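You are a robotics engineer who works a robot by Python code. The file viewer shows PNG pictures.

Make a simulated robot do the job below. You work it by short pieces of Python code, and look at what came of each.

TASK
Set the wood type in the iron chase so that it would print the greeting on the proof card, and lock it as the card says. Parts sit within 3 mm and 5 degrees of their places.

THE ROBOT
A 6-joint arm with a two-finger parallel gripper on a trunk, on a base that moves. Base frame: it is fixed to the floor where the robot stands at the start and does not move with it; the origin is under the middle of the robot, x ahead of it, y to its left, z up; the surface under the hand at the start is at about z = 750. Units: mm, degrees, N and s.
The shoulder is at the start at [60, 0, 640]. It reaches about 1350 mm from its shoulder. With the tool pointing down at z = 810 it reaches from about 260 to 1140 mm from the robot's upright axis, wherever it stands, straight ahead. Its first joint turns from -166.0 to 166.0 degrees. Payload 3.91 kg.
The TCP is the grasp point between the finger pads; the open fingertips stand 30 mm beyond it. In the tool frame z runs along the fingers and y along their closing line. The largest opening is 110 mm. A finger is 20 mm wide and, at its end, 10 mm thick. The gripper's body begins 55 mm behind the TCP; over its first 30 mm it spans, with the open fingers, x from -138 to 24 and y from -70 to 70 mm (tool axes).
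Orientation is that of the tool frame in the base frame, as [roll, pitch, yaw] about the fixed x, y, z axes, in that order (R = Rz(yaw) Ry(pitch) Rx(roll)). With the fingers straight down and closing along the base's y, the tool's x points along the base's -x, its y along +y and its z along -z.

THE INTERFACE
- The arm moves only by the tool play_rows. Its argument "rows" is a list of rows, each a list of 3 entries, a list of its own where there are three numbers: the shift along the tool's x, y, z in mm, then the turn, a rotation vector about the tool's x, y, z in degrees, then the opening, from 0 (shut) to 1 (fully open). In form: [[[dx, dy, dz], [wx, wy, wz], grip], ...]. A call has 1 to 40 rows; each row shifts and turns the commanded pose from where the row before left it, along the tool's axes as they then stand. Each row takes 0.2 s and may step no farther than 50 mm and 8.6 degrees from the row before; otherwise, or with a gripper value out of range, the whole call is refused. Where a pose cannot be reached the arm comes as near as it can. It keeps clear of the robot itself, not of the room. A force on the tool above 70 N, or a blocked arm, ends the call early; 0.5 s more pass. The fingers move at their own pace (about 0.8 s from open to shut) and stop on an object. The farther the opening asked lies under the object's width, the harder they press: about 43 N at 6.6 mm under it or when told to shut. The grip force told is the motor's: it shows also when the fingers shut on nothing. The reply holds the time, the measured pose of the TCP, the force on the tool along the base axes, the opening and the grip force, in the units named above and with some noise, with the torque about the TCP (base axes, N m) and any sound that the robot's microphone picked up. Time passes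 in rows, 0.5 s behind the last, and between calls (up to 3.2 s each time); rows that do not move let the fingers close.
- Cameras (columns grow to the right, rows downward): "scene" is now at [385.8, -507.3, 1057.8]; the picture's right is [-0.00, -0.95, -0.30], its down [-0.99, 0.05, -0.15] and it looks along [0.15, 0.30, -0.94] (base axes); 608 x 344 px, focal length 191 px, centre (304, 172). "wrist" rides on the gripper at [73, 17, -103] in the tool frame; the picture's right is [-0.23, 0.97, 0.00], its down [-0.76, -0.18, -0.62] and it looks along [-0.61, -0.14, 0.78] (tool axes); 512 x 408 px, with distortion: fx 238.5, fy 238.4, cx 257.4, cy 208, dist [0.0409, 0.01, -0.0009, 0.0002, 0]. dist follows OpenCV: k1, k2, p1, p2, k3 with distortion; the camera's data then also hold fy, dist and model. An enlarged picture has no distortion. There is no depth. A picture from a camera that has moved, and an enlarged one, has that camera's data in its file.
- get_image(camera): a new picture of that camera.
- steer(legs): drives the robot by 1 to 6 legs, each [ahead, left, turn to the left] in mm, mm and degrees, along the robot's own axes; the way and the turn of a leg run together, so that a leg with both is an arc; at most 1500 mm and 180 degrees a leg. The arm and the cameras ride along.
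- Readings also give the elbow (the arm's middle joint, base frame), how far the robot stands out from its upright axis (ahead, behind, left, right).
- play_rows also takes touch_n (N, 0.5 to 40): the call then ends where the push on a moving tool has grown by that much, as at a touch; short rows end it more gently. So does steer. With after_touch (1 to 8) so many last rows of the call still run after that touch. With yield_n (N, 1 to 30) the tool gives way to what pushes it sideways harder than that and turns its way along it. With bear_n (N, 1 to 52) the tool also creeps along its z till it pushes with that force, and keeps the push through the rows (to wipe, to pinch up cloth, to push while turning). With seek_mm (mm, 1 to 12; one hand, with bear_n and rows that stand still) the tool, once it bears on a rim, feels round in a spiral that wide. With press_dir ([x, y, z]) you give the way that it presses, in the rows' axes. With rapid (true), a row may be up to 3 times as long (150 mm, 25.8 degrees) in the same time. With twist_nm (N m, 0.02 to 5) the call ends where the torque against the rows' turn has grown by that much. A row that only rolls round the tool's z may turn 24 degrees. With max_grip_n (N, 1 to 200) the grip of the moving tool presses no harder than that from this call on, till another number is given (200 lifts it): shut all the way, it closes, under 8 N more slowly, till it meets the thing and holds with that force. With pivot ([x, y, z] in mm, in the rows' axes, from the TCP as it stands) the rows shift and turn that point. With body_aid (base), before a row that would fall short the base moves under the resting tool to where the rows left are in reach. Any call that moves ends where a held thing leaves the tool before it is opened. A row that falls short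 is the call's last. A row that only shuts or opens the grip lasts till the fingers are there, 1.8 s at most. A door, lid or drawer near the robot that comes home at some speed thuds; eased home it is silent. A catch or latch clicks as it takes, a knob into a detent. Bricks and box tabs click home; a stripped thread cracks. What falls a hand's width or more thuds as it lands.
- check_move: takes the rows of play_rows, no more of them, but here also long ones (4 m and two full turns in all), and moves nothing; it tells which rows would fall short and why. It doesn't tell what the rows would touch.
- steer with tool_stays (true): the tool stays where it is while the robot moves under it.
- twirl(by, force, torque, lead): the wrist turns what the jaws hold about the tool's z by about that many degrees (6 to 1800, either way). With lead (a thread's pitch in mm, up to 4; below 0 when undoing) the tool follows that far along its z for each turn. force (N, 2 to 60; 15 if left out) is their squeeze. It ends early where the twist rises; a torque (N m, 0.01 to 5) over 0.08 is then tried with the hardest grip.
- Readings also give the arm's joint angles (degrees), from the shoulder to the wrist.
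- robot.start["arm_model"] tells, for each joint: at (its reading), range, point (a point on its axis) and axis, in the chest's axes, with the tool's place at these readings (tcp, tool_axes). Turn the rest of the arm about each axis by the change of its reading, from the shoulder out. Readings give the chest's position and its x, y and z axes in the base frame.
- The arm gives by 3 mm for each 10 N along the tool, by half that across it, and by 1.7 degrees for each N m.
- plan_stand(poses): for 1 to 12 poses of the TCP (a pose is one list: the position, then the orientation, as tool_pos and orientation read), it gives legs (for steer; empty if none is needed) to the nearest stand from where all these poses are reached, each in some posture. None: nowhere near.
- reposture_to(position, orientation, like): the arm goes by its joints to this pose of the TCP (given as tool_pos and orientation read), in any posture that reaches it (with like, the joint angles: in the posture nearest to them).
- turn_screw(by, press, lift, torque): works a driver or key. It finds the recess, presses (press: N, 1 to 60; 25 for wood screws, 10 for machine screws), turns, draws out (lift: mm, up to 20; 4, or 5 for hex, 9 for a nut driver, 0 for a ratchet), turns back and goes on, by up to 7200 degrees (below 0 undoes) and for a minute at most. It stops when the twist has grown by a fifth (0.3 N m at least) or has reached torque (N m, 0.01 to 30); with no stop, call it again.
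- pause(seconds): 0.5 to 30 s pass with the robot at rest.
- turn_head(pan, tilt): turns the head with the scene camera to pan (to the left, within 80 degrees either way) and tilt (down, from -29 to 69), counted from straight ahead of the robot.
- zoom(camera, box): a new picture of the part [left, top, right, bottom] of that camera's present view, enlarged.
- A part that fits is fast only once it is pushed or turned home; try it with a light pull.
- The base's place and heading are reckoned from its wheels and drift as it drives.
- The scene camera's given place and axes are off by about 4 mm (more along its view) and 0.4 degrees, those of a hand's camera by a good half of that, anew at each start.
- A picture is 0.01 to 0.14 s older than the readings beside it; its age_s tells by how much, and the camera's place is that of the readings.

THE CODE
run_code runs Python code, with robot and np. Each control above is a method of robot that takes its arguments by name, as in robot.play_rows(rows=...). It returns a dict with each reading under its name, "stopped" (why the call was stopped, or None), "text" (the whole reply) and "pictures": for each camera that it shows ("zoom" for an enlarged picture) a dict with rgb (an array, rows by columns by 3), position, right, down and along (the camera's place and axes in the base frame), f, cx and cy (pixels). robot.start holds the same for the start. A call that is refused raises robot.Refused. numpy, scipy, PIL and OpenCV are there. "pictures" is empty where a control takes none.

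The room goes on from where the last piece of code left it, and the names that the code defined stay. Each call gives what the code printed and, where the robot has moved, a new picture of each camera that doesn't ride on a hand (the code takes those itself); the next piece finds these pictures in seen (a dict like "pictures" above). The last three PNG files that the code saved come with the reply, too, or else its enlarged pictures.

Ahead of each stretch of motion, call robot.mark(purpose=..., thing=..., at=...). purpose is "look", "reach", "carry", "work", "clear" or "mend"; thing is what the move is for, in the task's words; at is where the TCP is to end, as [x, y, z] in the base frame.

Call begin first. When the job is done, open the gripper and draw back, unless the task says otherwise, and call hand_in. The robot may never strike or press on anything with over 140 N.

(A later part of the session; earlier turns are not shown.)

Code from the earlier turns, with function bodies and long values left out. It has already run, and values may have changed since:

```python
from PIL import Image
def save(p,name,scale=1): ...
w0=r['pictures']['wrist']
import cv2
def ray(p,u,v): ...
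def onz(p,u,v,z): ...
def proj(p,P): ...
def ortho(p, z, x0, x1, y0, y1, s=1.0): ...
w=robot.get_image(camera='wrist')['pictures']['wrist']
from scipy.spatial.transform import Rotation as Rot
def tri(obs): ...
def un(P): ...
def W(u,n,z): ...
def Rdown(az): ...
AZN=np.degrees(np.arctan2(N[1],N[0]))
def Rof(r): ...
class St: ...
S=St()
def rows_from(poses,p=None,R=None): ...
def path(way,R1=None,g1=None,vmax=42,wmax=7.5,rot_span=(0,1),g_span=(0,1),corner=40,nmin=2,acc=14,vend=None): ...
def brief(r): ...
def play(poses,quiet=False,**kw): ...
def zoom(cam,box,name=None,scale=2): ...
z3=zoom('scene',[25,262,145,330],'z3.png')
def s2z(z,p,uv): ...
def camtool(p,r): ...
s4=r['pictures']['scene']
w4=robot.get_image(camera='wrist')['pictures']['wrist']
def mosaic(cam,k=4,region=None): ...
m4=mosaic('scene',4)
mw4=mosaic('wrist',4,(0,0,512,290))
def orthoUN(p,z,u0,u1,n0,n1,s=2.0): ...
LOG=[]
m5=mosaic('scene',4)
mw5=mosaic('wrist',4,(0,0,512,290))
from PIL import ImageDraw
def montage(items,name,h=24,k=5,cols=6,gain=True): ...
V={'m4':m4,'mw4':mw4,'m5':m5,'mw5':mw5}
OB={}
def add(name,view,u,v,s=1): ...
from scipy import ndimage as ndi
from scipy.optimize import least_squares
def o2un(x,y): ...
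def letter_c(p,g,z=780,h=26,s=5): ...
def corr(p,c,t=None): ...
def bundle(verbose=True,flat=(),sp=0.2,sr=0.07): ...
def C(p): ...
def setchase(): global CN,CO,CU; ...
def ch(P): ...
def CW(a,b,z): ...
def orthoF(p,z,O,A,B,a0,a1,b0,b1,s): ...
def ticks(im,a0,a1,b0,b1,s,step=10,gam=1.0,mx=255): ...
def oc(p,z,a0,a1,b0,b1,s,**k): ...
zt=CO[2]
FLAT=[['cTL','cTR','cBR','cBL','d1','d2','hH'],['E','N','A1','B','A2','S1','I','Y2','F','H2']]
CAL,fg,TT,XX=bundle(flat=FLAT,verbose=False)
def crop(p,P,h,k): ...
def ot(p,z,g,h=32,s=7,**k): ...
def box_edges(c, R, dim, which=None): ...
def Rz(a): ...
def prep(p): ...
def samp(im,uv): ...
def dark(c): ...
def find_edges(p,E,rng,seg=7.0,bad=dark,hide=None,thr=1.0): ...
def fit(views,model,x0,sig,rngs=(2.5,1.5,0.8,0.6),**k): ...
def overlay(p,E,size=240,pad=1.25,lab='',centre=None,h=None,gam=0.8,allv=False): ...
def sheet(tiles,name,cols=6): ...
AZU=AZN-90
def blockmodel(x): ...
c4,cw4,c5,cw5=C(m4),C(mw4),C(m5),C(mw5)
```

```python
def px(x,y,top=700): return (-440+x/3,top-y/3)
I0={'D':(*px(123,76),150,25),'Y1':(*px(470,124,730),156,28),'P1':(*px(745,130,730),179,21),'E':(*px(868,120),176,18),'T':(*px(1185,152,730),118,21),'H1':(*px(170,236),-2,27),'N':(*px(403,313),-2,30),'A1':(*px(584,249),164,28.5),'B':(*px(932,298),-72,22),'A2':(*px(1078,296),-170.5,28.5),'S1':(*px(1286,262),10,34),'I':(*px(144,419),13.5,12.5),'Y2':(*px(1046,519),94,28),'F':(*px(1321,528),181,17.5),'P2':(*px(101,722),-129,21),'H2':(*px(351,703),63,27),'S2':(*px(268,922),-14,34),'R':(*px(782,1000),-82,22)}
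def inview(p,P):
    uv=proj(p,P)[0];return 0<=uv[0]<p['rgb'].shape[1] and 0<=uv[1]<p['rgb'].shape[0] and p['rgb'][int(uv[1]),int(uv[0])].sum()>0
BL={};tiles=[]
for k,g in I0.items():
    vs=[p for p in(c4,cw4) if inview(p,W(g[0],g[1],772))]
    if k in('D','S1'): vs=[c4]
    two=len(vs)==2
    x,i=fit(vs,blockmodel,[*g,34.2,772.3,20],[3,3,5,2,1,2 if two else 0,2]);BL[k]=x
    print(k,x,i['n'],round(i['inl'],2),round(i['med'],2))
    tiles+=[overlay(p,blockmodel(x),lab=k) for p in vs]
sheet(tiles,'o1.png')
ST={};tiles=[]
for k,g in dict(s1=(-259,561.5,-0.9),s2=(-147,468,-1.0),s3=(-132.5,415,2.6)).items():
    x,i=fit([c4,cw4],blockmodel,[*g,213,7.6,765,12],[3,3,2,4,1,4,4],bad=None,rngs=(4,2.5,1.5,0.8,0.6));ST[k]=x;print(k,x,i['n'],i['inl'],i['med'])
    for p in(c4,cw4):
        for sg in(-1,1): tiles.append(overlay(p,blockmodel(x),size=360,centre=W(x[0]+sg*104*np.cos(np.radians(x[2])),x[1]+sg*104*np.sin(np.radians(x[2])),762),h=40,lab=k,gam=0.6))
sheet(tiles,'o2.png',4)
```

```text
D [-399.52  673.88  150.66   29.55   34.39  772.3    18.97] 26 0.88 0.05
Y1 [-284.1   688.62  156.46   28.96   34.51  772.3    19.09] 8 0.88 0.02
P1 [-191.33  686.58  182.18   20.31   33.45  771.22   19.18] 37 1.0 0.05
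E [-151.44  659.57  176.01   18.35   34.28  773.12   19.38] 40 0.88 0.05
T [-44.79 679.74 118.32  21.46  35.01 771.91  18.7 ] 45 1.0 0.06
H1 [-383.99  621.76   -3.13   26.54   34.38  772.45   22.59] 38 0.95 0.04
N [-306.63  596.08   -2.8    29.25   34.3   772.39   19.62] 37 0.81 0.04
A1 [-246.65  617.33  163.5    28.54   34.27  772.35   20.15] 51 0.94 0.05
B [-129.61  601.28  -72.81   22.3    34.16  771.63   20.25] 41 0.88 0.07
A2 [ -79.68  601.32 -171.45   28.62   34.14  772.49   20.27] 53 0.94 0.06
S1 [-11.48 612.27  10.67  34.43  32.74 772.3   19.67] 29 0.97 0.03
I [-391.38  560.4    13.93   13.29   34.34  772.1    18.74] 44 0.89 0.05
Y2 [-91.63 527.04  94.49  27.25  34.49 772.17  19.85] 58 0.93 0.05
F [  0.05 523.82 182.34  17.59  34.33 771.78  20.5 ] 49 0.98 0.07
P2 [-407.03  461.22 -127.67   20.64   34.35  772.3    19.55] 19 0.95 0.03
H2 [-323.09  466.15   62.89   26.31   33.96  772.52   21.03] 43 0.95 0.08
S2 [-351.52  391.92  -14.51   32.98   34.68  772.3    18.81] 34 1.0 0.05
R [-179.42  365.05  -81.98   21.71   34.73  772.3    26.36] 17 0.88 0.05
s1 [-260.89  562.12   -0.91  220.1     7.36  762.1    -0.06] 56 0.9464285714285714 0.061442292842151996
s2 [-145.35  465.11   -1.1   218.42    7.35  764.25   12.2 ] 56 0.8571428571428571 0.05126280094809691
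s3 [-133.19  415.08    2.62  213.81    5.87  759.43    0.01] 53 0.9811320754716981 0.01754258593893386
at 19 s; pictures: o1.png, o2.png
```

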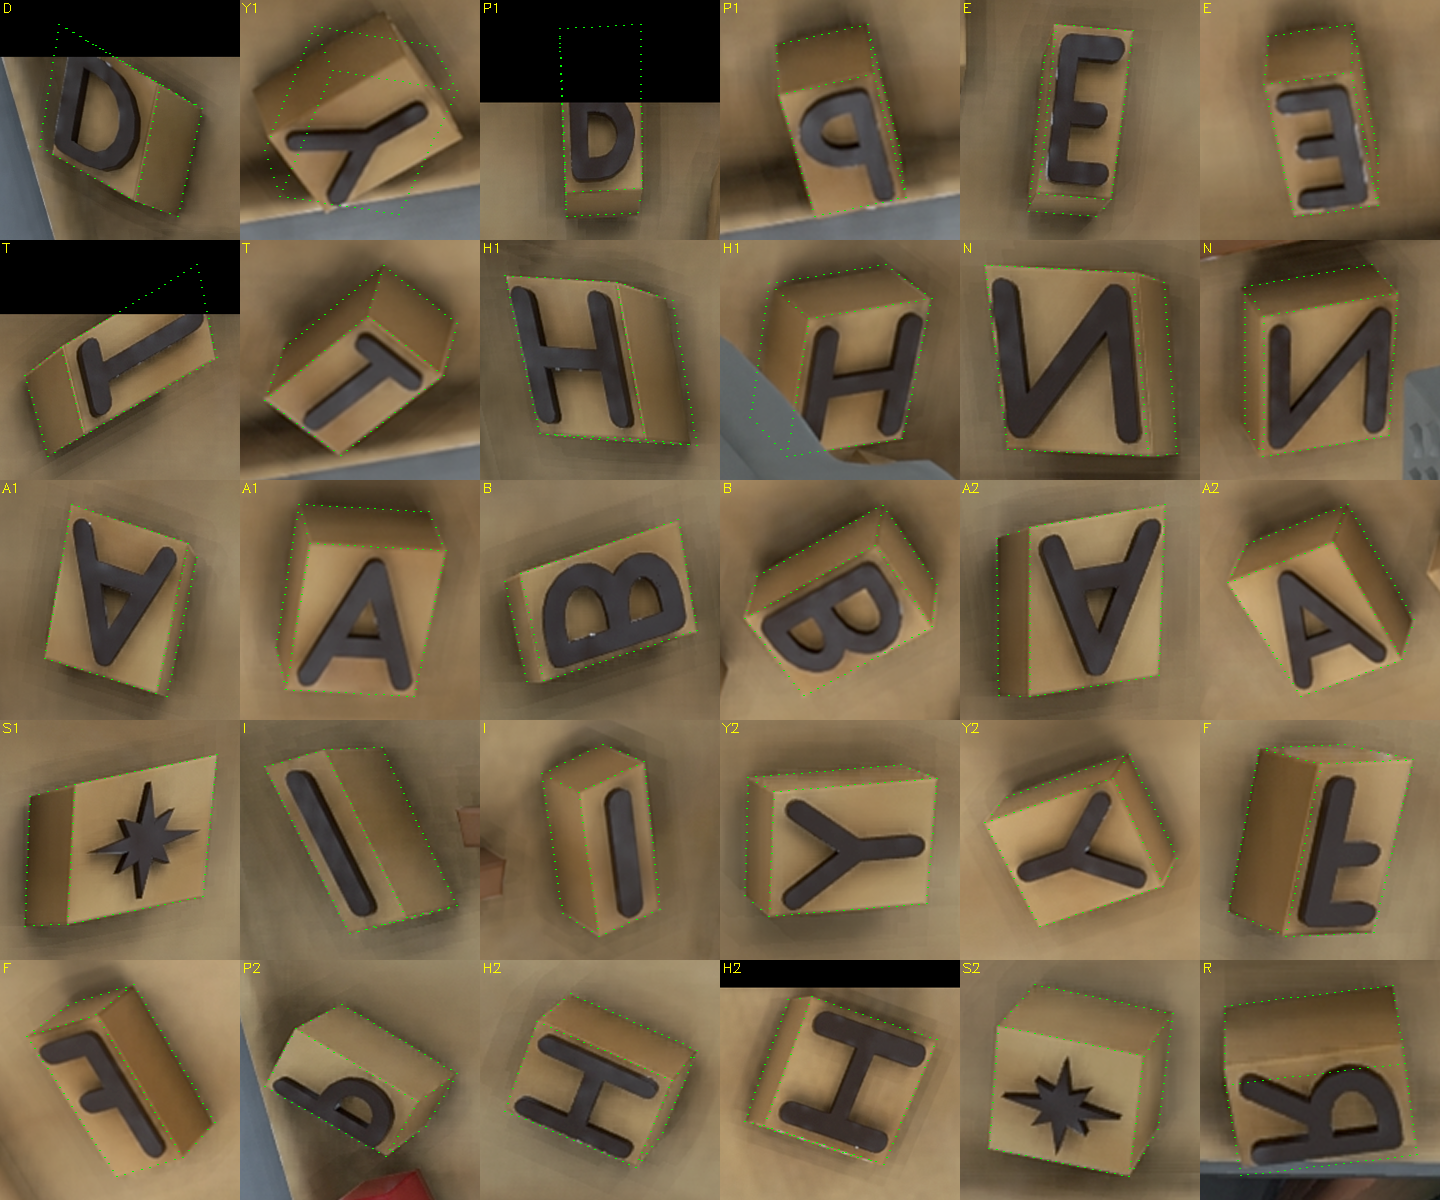

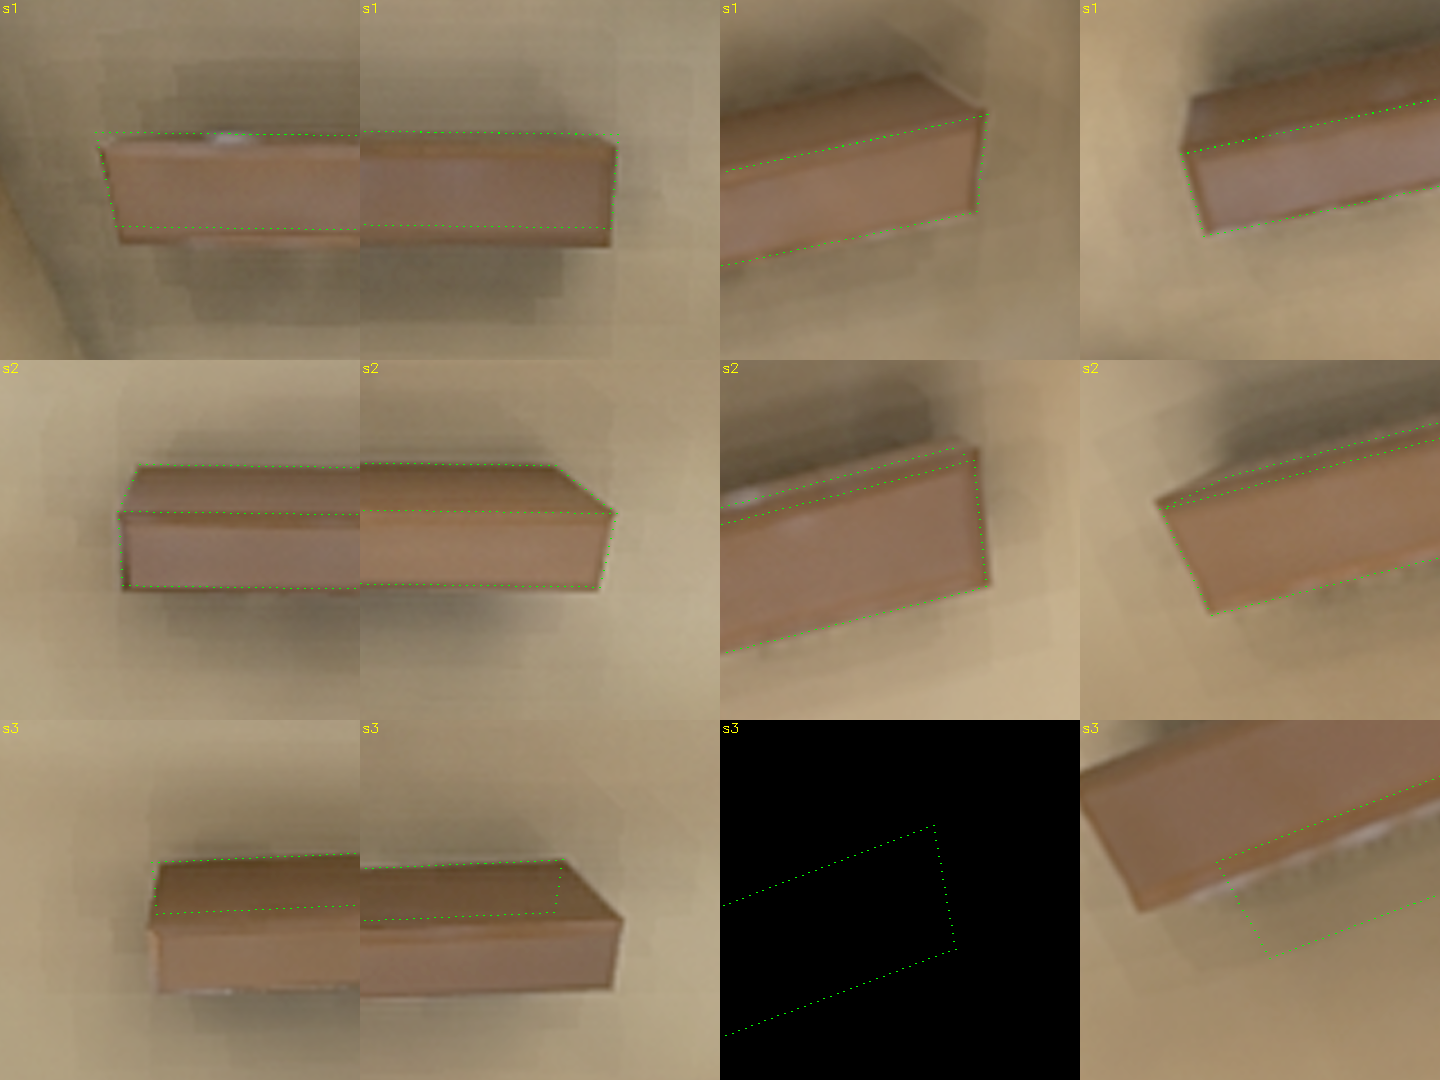

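```python
tiles=[]
for k,g,vs in [('Y1',(*px(469,130,730),-66,27.2),[cw4]),('R',(-180,367.5,-82,23),[c4]),('D',(-398,672.5,150.5,26),[c4]),('S1',(-11.5,612.3,100.7,32.8),[c4])]:
    x,i=fit(vs,blockmodel,[*g,34.3,772.3,20],[3,3,5,2,0.2,0,0.2],rngs=(1.5,1,0.6));BL[k]=x
    print(k,x,i['n'],round(i['inl'],2),round(i['med'],2)); tiles+=[overlay(p,blockmodel(x),lab=k,size=360) for p in vs]
for k,g in dict(s1=(-260.8,561.4,-0.9),s2=(-145.3,465.1,-1.0),s3=(-131,411,2.6)).items():
    x,i=fit([c4,cw4],blockmodel,[*g,218,7.5,764.3,12],[3,3,2,4,1,1,0],bad=None,rngs=(2.,1.5,0.8,0.6));ST[k]=x;print(k,x,i['n'],i['inl'],i['med'])
    for p in(c4,):
        for sg in(-1,1): tiles.append(overlay(p,blockmodel(x),size=360,centre=W(x[0]+sg*104*np.cos(np.radians(x[2])),x[1]+sg*104*np.sin(np.radians(x[2])),762),h=40,lab=k,gam=0.6))
sheet(tiles,'o1.png',4)
def chasemodel(x):
    a,b,ang,zt,dep,Lo,Wo,Li,Wi,tw,tl,pitch=x
    R=Rz(np.degrees(np.arctan2(CU0[1],CU0[0]))+ang);O=CO0+a*CU0+b*CN0;O=np.array([O[0],O[1],0])
    up=np.array([0,0,1.]);E=[]
    def e(p,q,n1,n2,k='t'): E.append((O+R@np.array(p,float),O+R@np.array(q,float),R@np.array(n1,float),R@np.array(n2,float),k))
    for s in(-1,1):
        e((-Lo/2,s*Wo/2,zt),(Lo/2,s*Wo/2,zt),up,(0,s,0));e((s*Lo/2,-Wo/2,zt),(s*Lo/2,Wo/2,zt),up,(s,0,0))
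        e((-Li/2,s*Wi/2,zt),(Li/2,s*Wi/2,zt),up,(0,-s,0));e((-Li/2,s*Wi/2,zt-dep),(Li/2,s*Wi/2,zt-dep),(0,-s,0),(0,-s,0))
        for b0 in(-pitch,0,pitch):
            hw=(pitch-tl)/2
            e((s*Li/2,b0-hw,zt),(s*Li/2,b0+hw,zt),up,(-s,0,0));e((s*Li/2,b0-hw*.4,zt-dep),(s*Li/2,b0+hw*.4,zt-dep),(-s,0,0),(-s,0,0))
        for b0 in(-pitch/2,pitch/2):
            xi=s*(Li/2-tw)
            e((xi,b0-tl/2,zt),(xi,b0+tl/2,zt),up,(-s,0,0));e((xi,b0-tl/2,zt-dep),(xi,b0+tl/2,zt-dep),(-s,0,0),(-s,0,0))
            for t in(-1,1): e((xi,b0+t*tl/2,zt),(s*Li/2,b0+t*tl/2,zt),up,(0,t,0))
    return E
CO0,CU0,CN0=CO.copy(),CU.copy(),CN.copy()
XC,i=fit([c5,cw5,c4],chasemodel,[0,0,0,764.2,7.5,245.8,128.9,217,94,6,34,42.6],[1,1,.5,1,3,2,2,2,2,1,1,1],bad=None,rngs=(1.5,1,0.6,0.4),thr=0.5);print(XC,i['n'],i['inl'],i['med'])
tiles=[overlay(p,chasemodel(XC),size=480,centre=CW(a,b,760),h=h,gam=0.5) for p,h in((c5,130),(cw5,110),(c4,60)) for a,b in((-105,-20),(105,20))]
sheet([tiles[j] for j in(0,2,4,1,3,5)],'o2.png',3)
```

```text
Y1 [-283.84  686.6   -65.33   27.38   34.36  772.3    19.48] 26 0.96 0.03
R [-179.68  368.78  -81.84   23.21   34.21  772.3    19.89] 20 1.0 0.06
D [-398.57  673.34  150.72   27.38   34.39  772.3    18.95] 20 0.95 0.07
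S1 [-11.47 612.27 100.66  32.76  34.39 772.3   19.89] 27 0.93 0.03
s1 [-260.58  561.46   -0.9   219.02    7.27  763.88   12.  ] 50 0.88 0.0616828403840916
s2 [-145.35  465.11   -1.1   218.43    7.38  764.18   12.  ] 52 0.9423076923076923 0.04815983790473068
s3 [-130.84  409.73    2.6   218.7     8.09  763.8    12.  ] 61 0.9672131147540983 0.04875481150246743
[ -0.01   0.05   0.02 764.24   7.41 245.78 128.71 216.58  93.99   6.81  33.39  42.57] 251 0.9163346613545816 0.07915849741236106
at 19 s; pictures: o1.png, o2.png
```

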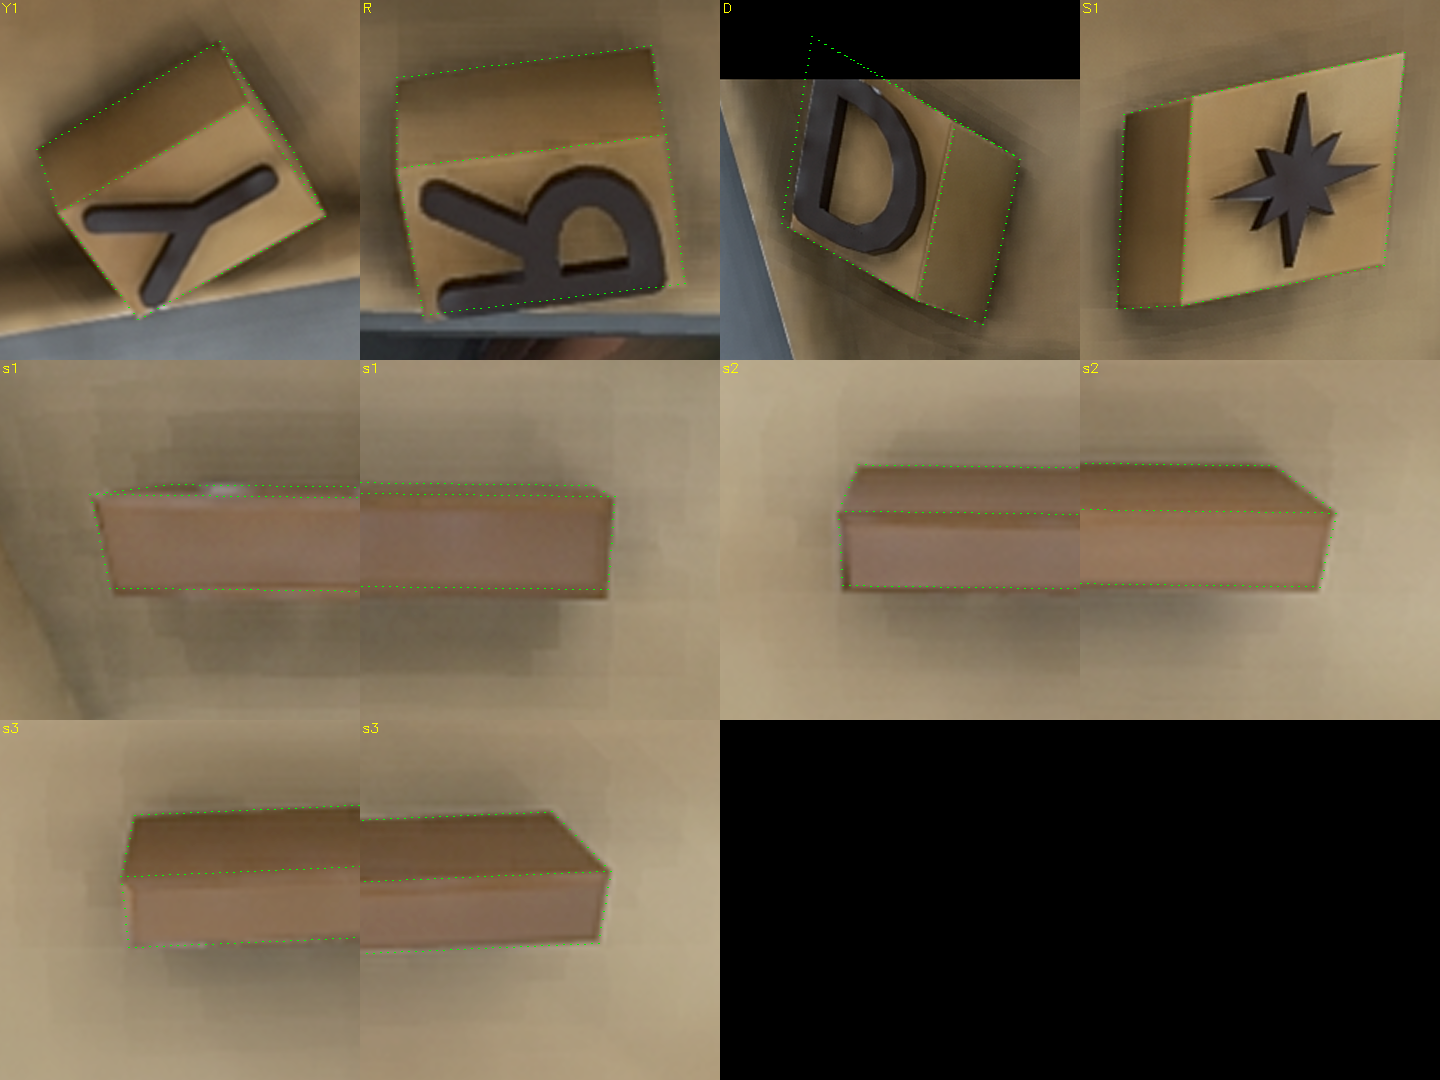

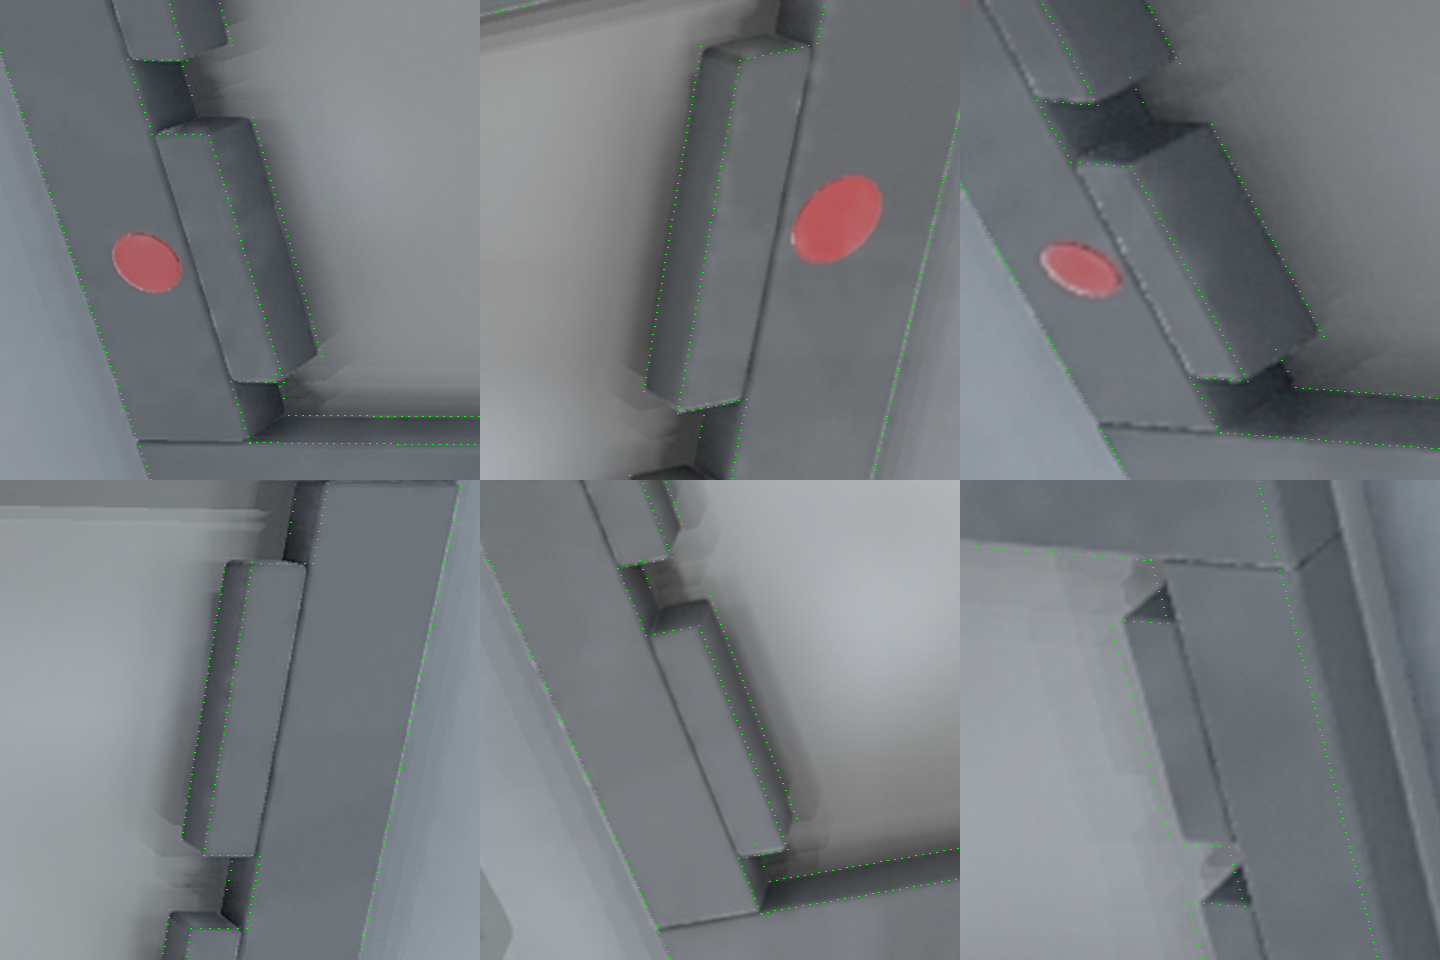

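```python
def sync():
    S.p=np.array(S.last['tool_pos'],float);S.R=Rof(S.last)
def go(way,R1=None,w=None,touch=None,**k):
    kw={a:k.pop(a) for a in list(k) if a in('max_grip_n','after_touch','yield_n','bear_n','quiet')}
    if touch: kw['touch_n']=touch
    ps=path(way,R1,None if w is None else w/110,**k)
    p0,R0=S.p.copy(),S.R
    r=play(ps,**kw)
    e=np.array(r['tool_pos'])-ps[-1][0];er=(Rof(r)*ps[-1][1].inv()).as_rotvec(degrees=True)
    LOG.append(dict(p0=p0,R0=R0,p1=ps[-1][0],R1=ps[-1][1],r=r,e=e,er=er,n=len(ps)))
    print('  rows',len(ps),'err(u,n,z)',un(e),'rot',er)
    return r
sync()
x=ST['s3'];a=np.radians(x[2]);gp=np.array([x[0]-20*np.cos(a),x[1]-20*np.sin(a)])
robot.mark(purpose='reach',thing='first brown strip',at=list(W(*gp,789.3)))
r=go([W(gp[0]-60,gp[1]-10,885),W(*gp,850)],Rdown(AZN+90+x[2]),w=22,corner=80)
m6=mosaic('scene',4); mw6=mosaic('wrist',4,(0,0,512,290))
save(m6,'m5.png',0.6); save(mw6,'mw5.png',0.7)
```

```text
t 22.4 pos [ 328.2 -292.8  848. ] un [-151.91  412.76  848.  ] ori [-179.9, 0.0, -149.0] F [0.0, 0.3, 0.4] w 22.2 gf 0.0 stop None
   ! joints allow a turn about the tool's z of: [250.0, -90.0]
  rows 16 err(u,n,z) [-1.09  3.94 -2.  ] rot [-0.09 -0.05  0.35]
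at 22 s; pictures: scene, m5.png, mw5.png
```

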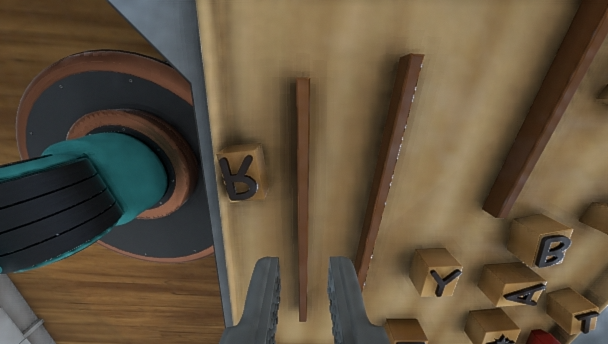

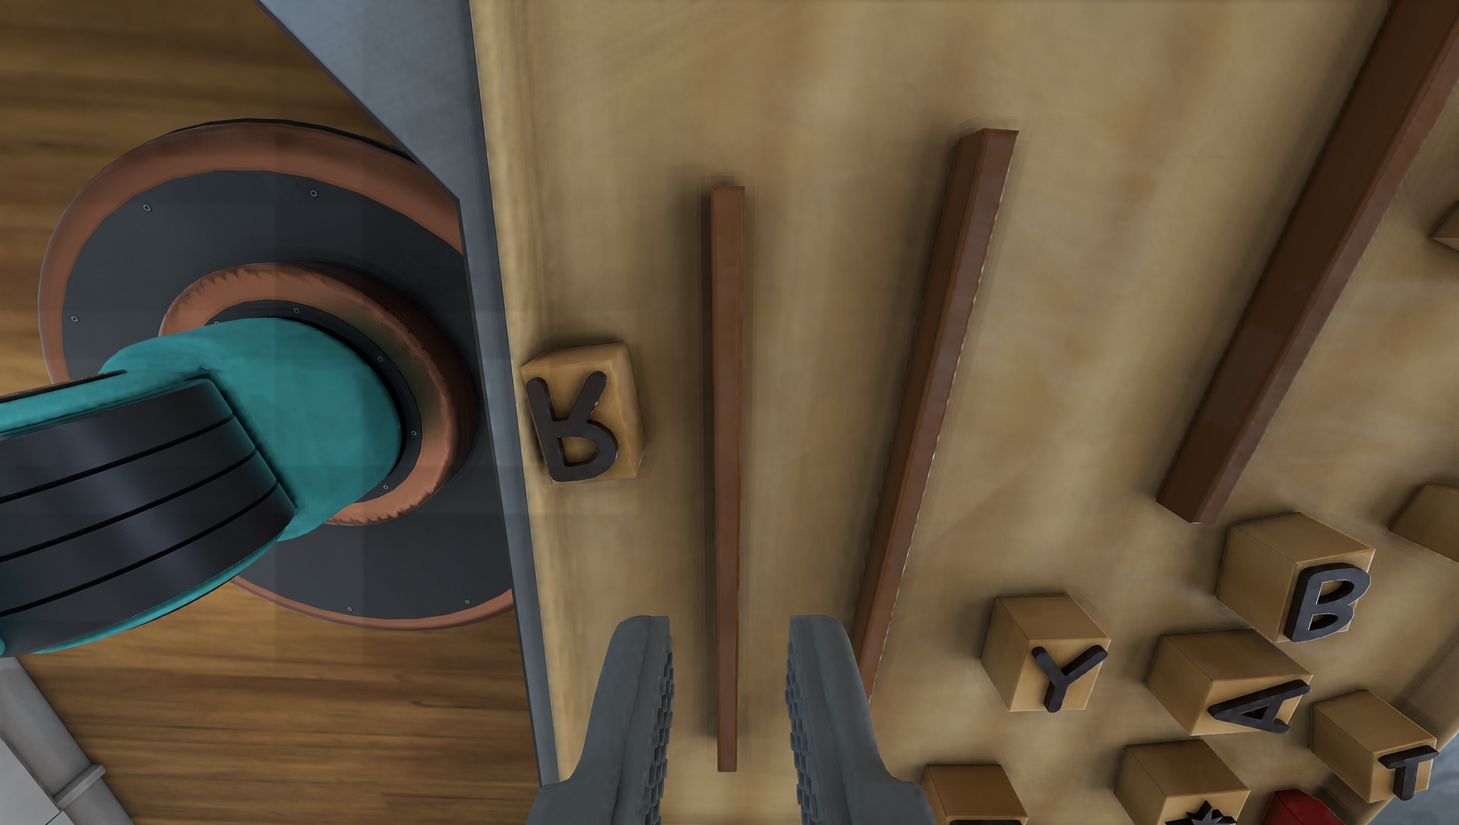

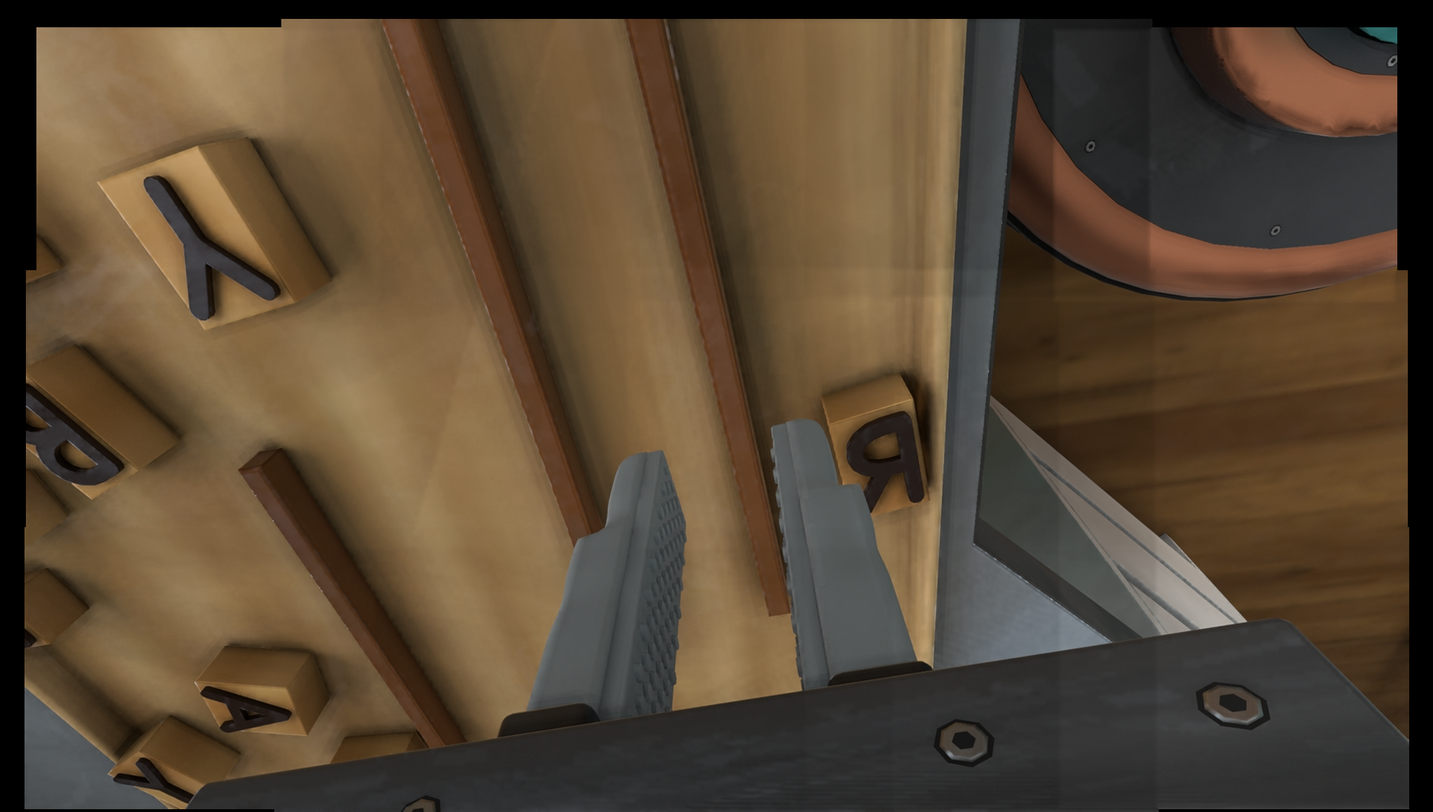

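```python
c6,cw6=C(m6),C(mw6)
tiles=[]
for p,ks in((c6,['R','Y2','B','A2','T']),(cw6,['R','Y2','A1'])):
    for k in ks: tiles.append(overlay(p,blockmodel(BL[k]),lab=k,size=360,pad=1.5))
for k,sg,p in(('s3',-1,c6),('s3',1,c6),('s2',-1,c6),('s1',1,cw6)):
    x=ST[k];tiles.append(overlay(p,blockmodel(x),size=360,centre=W(x[0]+sg*104*np.cos(np.radians(x[2])),x[1]+sg*104*np.sin(np.radians(x[2])),762),h=90,lab=k,gam=0.6))
sheet(tiles,'o1.png',4)
print(S.last['text'])
for p in(m4,m5,m6,mw4,mw5,mw6): print(camtool(p,dict(tool_pos=p['tp'],orientation=p['tR'].as_euler('xyz',degrees=True)))[0], (p['tR'].inv()*Rot.from_matrix(np.stack([p['right'],p['down'],p['along']],1))).as_euler('xyz',degrees=True))
```

```text
clock: 22.4
tool_pos: [328.2, -292.8, 848.0]
orientation: [-179.9, 0.0, -149.0]
ft_force: [0.0, 0.3, 0.4]
ft_torque: [0.01, 0.0, 0.03]
grip_width: 22.2
gripper_force: 0.0
joint angles: [47.7, -17.0, 0.0, 129.3, 0.0, 67.5, -78.7]
elbow: [-25.6, 94.0, 1223.4]
joints allow a turn about the tool's z of: [250.0, -90.0]
robot x, y, heading: [-0.5, 0.5, 0.1]
stands out: [443.0, 305.0, 305.0, 362.0]
chest position: [60.9, -0.4, 639.3]
chest axes: [[1.0, 0.0, -0.0013], [0.0, 1.0, 0.0004], [0.0013, -0.0004, 1.0]]
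head pan, tilt: [0.0, 21.9]
[-75.07   1.13 -35.63] [-21.89   0.06 -90.15]
[-75.03  -0.47 -35.9 ] [-21.91   0.09 -90.  ]
[-73.02  -0.08 -37.5 ] [-21.97   0.1  -89.99]
[  73.17   18.12 -103.54] [-38.52   0.01 103.05]
[  71.17   16.49 -102.46] [-38.58  -0.11 103.19]
[  74.33   16.48 -105.33] [-38.43  -0.08 103.14]
at 22 s; pictures: o1.png
```

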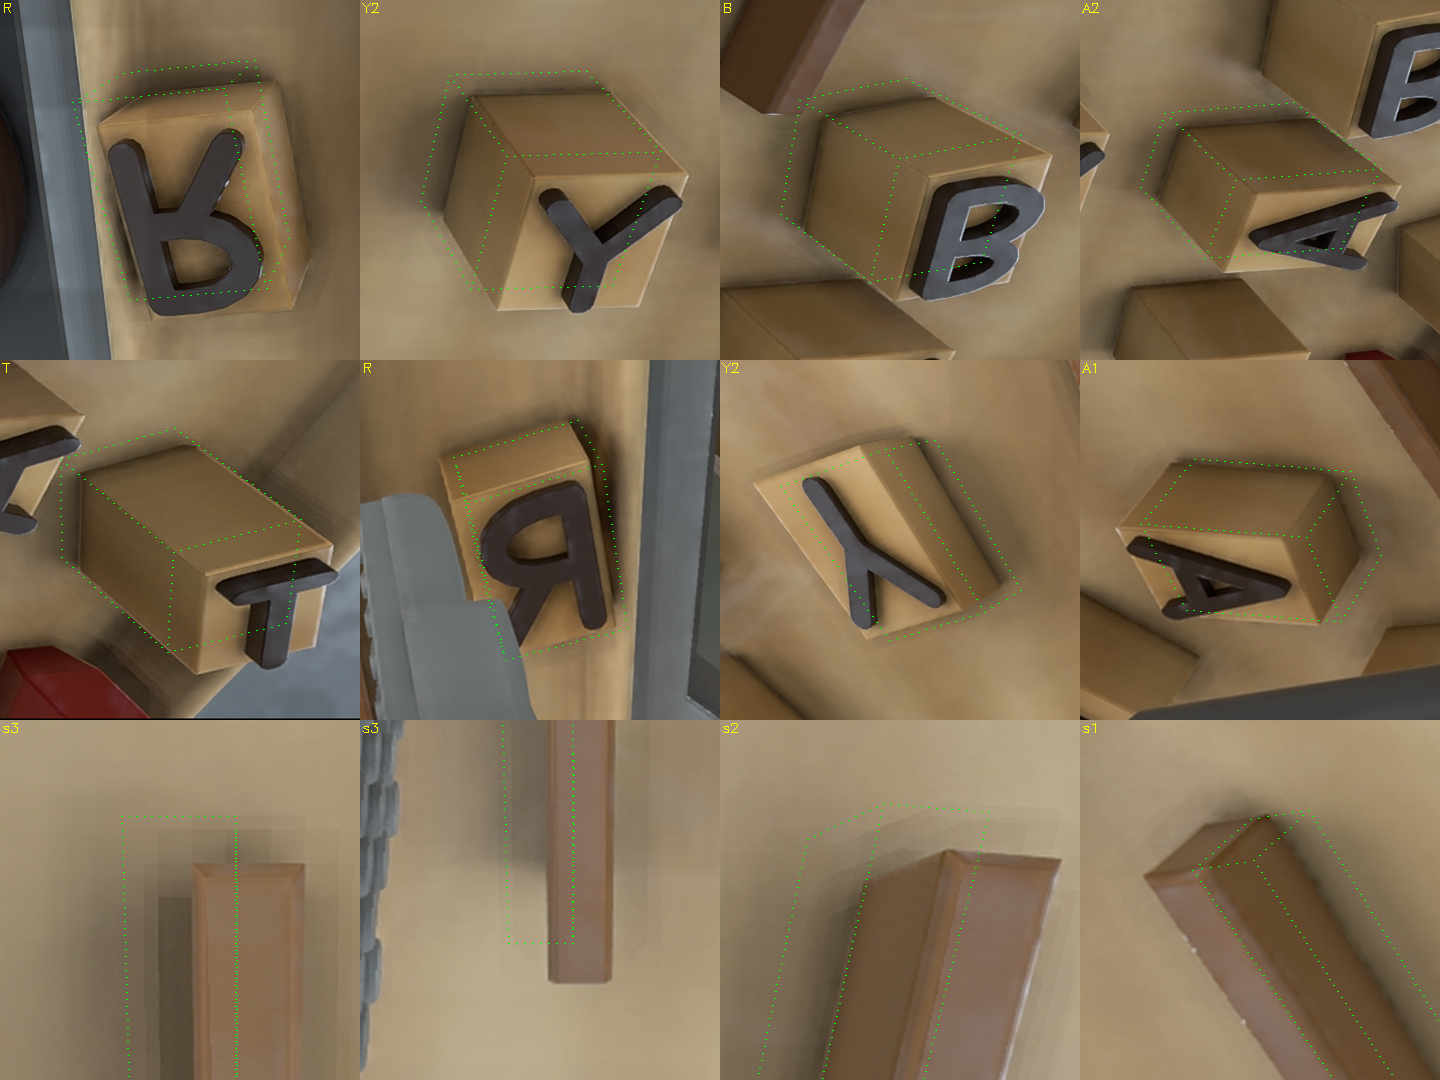

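```python
def ct(p,r): return Rof(r).inv().apply(p['position']-np.array(r['tool_pos']))
print('w0',ct(w0,robot.start),'w',ct(w,robot.start))
for nm,p,m in(('w4',w4,mw4),('b4',mw4['base'],mw4),('s4',s4,m4),('b4s',m4['base'],m4),('b5',mw5['base'],mw5),('b5s',m5['base'],m5),('b6',mw6['base'],mw6),('b6s',m6['base'],m6),('seen',seen['scene'],m6)):
    print(nm,m['tR'].inv().apply(p['position']-m['tp']),p['position'],m['position'],p.get('age_s'))
for i in range(3):
    for cam in('wrist','scene'):
        p=robot.get_image(camera=cam)['pictures'][cam];print(cam,ct(p,S.last),p['position'],p['right'],p['age_s'])
am=robot.start['arm_model']
def fk(r):
    q=np.array(r['joint angles'])-am['at'];Rm=np.eye(3);t=np.zeros(3)
    for qi,pt,ax in zip(q,am['point'],am['axis']):
        if np.linalg.norm(ax)==0: continue
        Ri=Rot.from_rotvec(np.array(ax)/np.linalg.norm(ax)*qi,degrees=True).as_matrix();pt=np.array(pt)
        t=t+Rm@(pt-Ri@pt);Rm=Rm@Ri
    A=np.array(r['chest axes']).T
    return np.array(r['chest position'])+A@(Rm@np.array(am['tcp'])+t)
print(fk(robot.start),robot.start['tool_pos']);print(fk(S.last),S.last['tool_pos'])
```

```text
w0 [  71.43   17.28 -102.8 ] w [  71.33   17.18 -102.6 ]
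w4 [  73.17   18.12 -103.54] [ 395.3 -280.8 1124. ] [ 395.3 -280.8 1124. ] 0.033
b4 [  73.17   18.12 -103.54] [ 395.3 -280.8 1124. ] [ 395.3 -280.8 1124. ] 0.033
s4 [-75.07   1.13 -35.63] [ 449.7 -419.6 1055.8] [ 449.7 -419.6 1055.8] 0.052
b4s [-75.07   1.13 -35.63] [ 449.7 -419.6 1055.8] [ 449.7 -419.6 1055.8] 0.052
b5 [  71.17   16.49 -102.46] [645.2  88.1 992.9] [645.2  88.1 992.9] 0.049
b5s [-75.03  -0.47 -35.9 ] [686.5 -53.2 926.4] [686.5 -53.2 926.4] 0.035
b6 [  74.33   16.48 -105.33] [ 255.9 -316.8  953.3] [ 255.9 -316.8  953.3] 0.031
b6s [-73.02  -0.08 -37.5 ] [ 390.8 -255.2  885.5] [ 390.8 -255.2  885.5] 0.051
seen [-73.02  -0.08 -37.5 ] [ 390.8 -255.2  885.5] [ 390.8 -255.2  885.5] 0.051
wrist [  74.33   16.48 -105.33] [ 255.9 -316.8  953.3] [-0.31  0.95 -0.  ] 0.031
scene [-73.02  -0.08 -37.5 ] [ 390.8 -255.2  885.5] [ 0.51 -0.86  0.  ] 0.051
wrist [  74.33   16.48 -105.33] [ 255.9 -316.8  953.3] [-0.31  0.95 -0.  ] 0.031
scene [-73.02  -0.08 -37.5 ] [ 390.8 -255.2  885.5] [ 0.51 -0.86  0.  ] 0.051
wrist [  74.33   16.48 -105.33] [ 255.9 -316.8  953.3] [-0.31  0.95 -0.  ] 0.031
scene [-73.02  -0.08 -37.5 ] [ 390.8 -255.2  885.5] [ 0.51 -0.86  0.  ] 0.051
[ 259.75 -531.49 1011.58] [260.4, -533.2, 1009.9]
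[ 325.98 -291.39  850.84] [328.2, -292.8, 848.0]
at 22 s; pictures: none, as the robot has not moved
```

```python
def shift(a,b,box):
    x0,y0,x1,y1=box;g=lambda p:cv2.cvtColor(p['rgb'][y0:y1,x0:x1],cv2.COLOR_RGB2GRAY).astype(np.float32)
    A,B=g(a),g(b);hp=lambda I:cv2.GaussianBlur(I,(0,0),1)-cv2.GaussianBlur(I,(0,0),5)
    A,B=hp(A),hp(B);r=cv2.matchTemplate(A,B[10:-10,10:-10],cv2.TM_CCOEFF_NORMED);j,i=np.unravel_index(r.argmax(),r.shape)
    sub=lambda m,c,p:0.5*(m-p)/(m-2*c+p)
    return i-10+sub(*r[j,i-1:i+2]),j-10+sub(*r[j-1:j+2,i]),r.max()
print(shift(m4,m5,(580,1150,700,1280)),shift(m4,m5,(1700,1150,1820,1280)))
print(shift(mw4,mw5,(1440,640,1560,760)),shift(mw4,mw5,(580,830,680,950)),shift(mw4,mw5,(1300,1000,1450,1120)),shift(mw6,mw5,(1300,1000,1450,1120)))
montage([(n+v,V[v],OB[n]['m5']) for n in('fLo','fLi','fRo','fRi') for v in('m4','m5')]+[(n,m6,np.array(uv)/0.6) for n,uv in dict(Lo=(668,616),Ro=(791,615)).items()]+[(n,mw6,np.array(uv)/0.7) for n,uv in dict(Ri=(662,451),Ro=(686,525),Li=(772,425)).items()],'mo.png',h=30,k=4)
```

```text
(np.float64(0.015560572035610676), np.float64(-0.752798855304718), np.float32(0.6540898)) (np.float64(1.5147712230682373), np.float64(-0.8721573650836945), np.float32(0.46636528))
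(np.float64(0.10821007192134857), np.float64(-0.3086984157562256), np.float32(0.84677696)) (np.float64(-1.845262661576271), np.float64(-1.9340051785111427), np.float32(0.42593554)) (np.float64(-0.08701039850711823), np.float64(0.14520560204982758), np.float32(0.8991246)) (np.float64(-0.3314066529273987), np.float64(0.042779915034770966), np.float32(0.9048128))
at 22 s; pictures: mo.png
```

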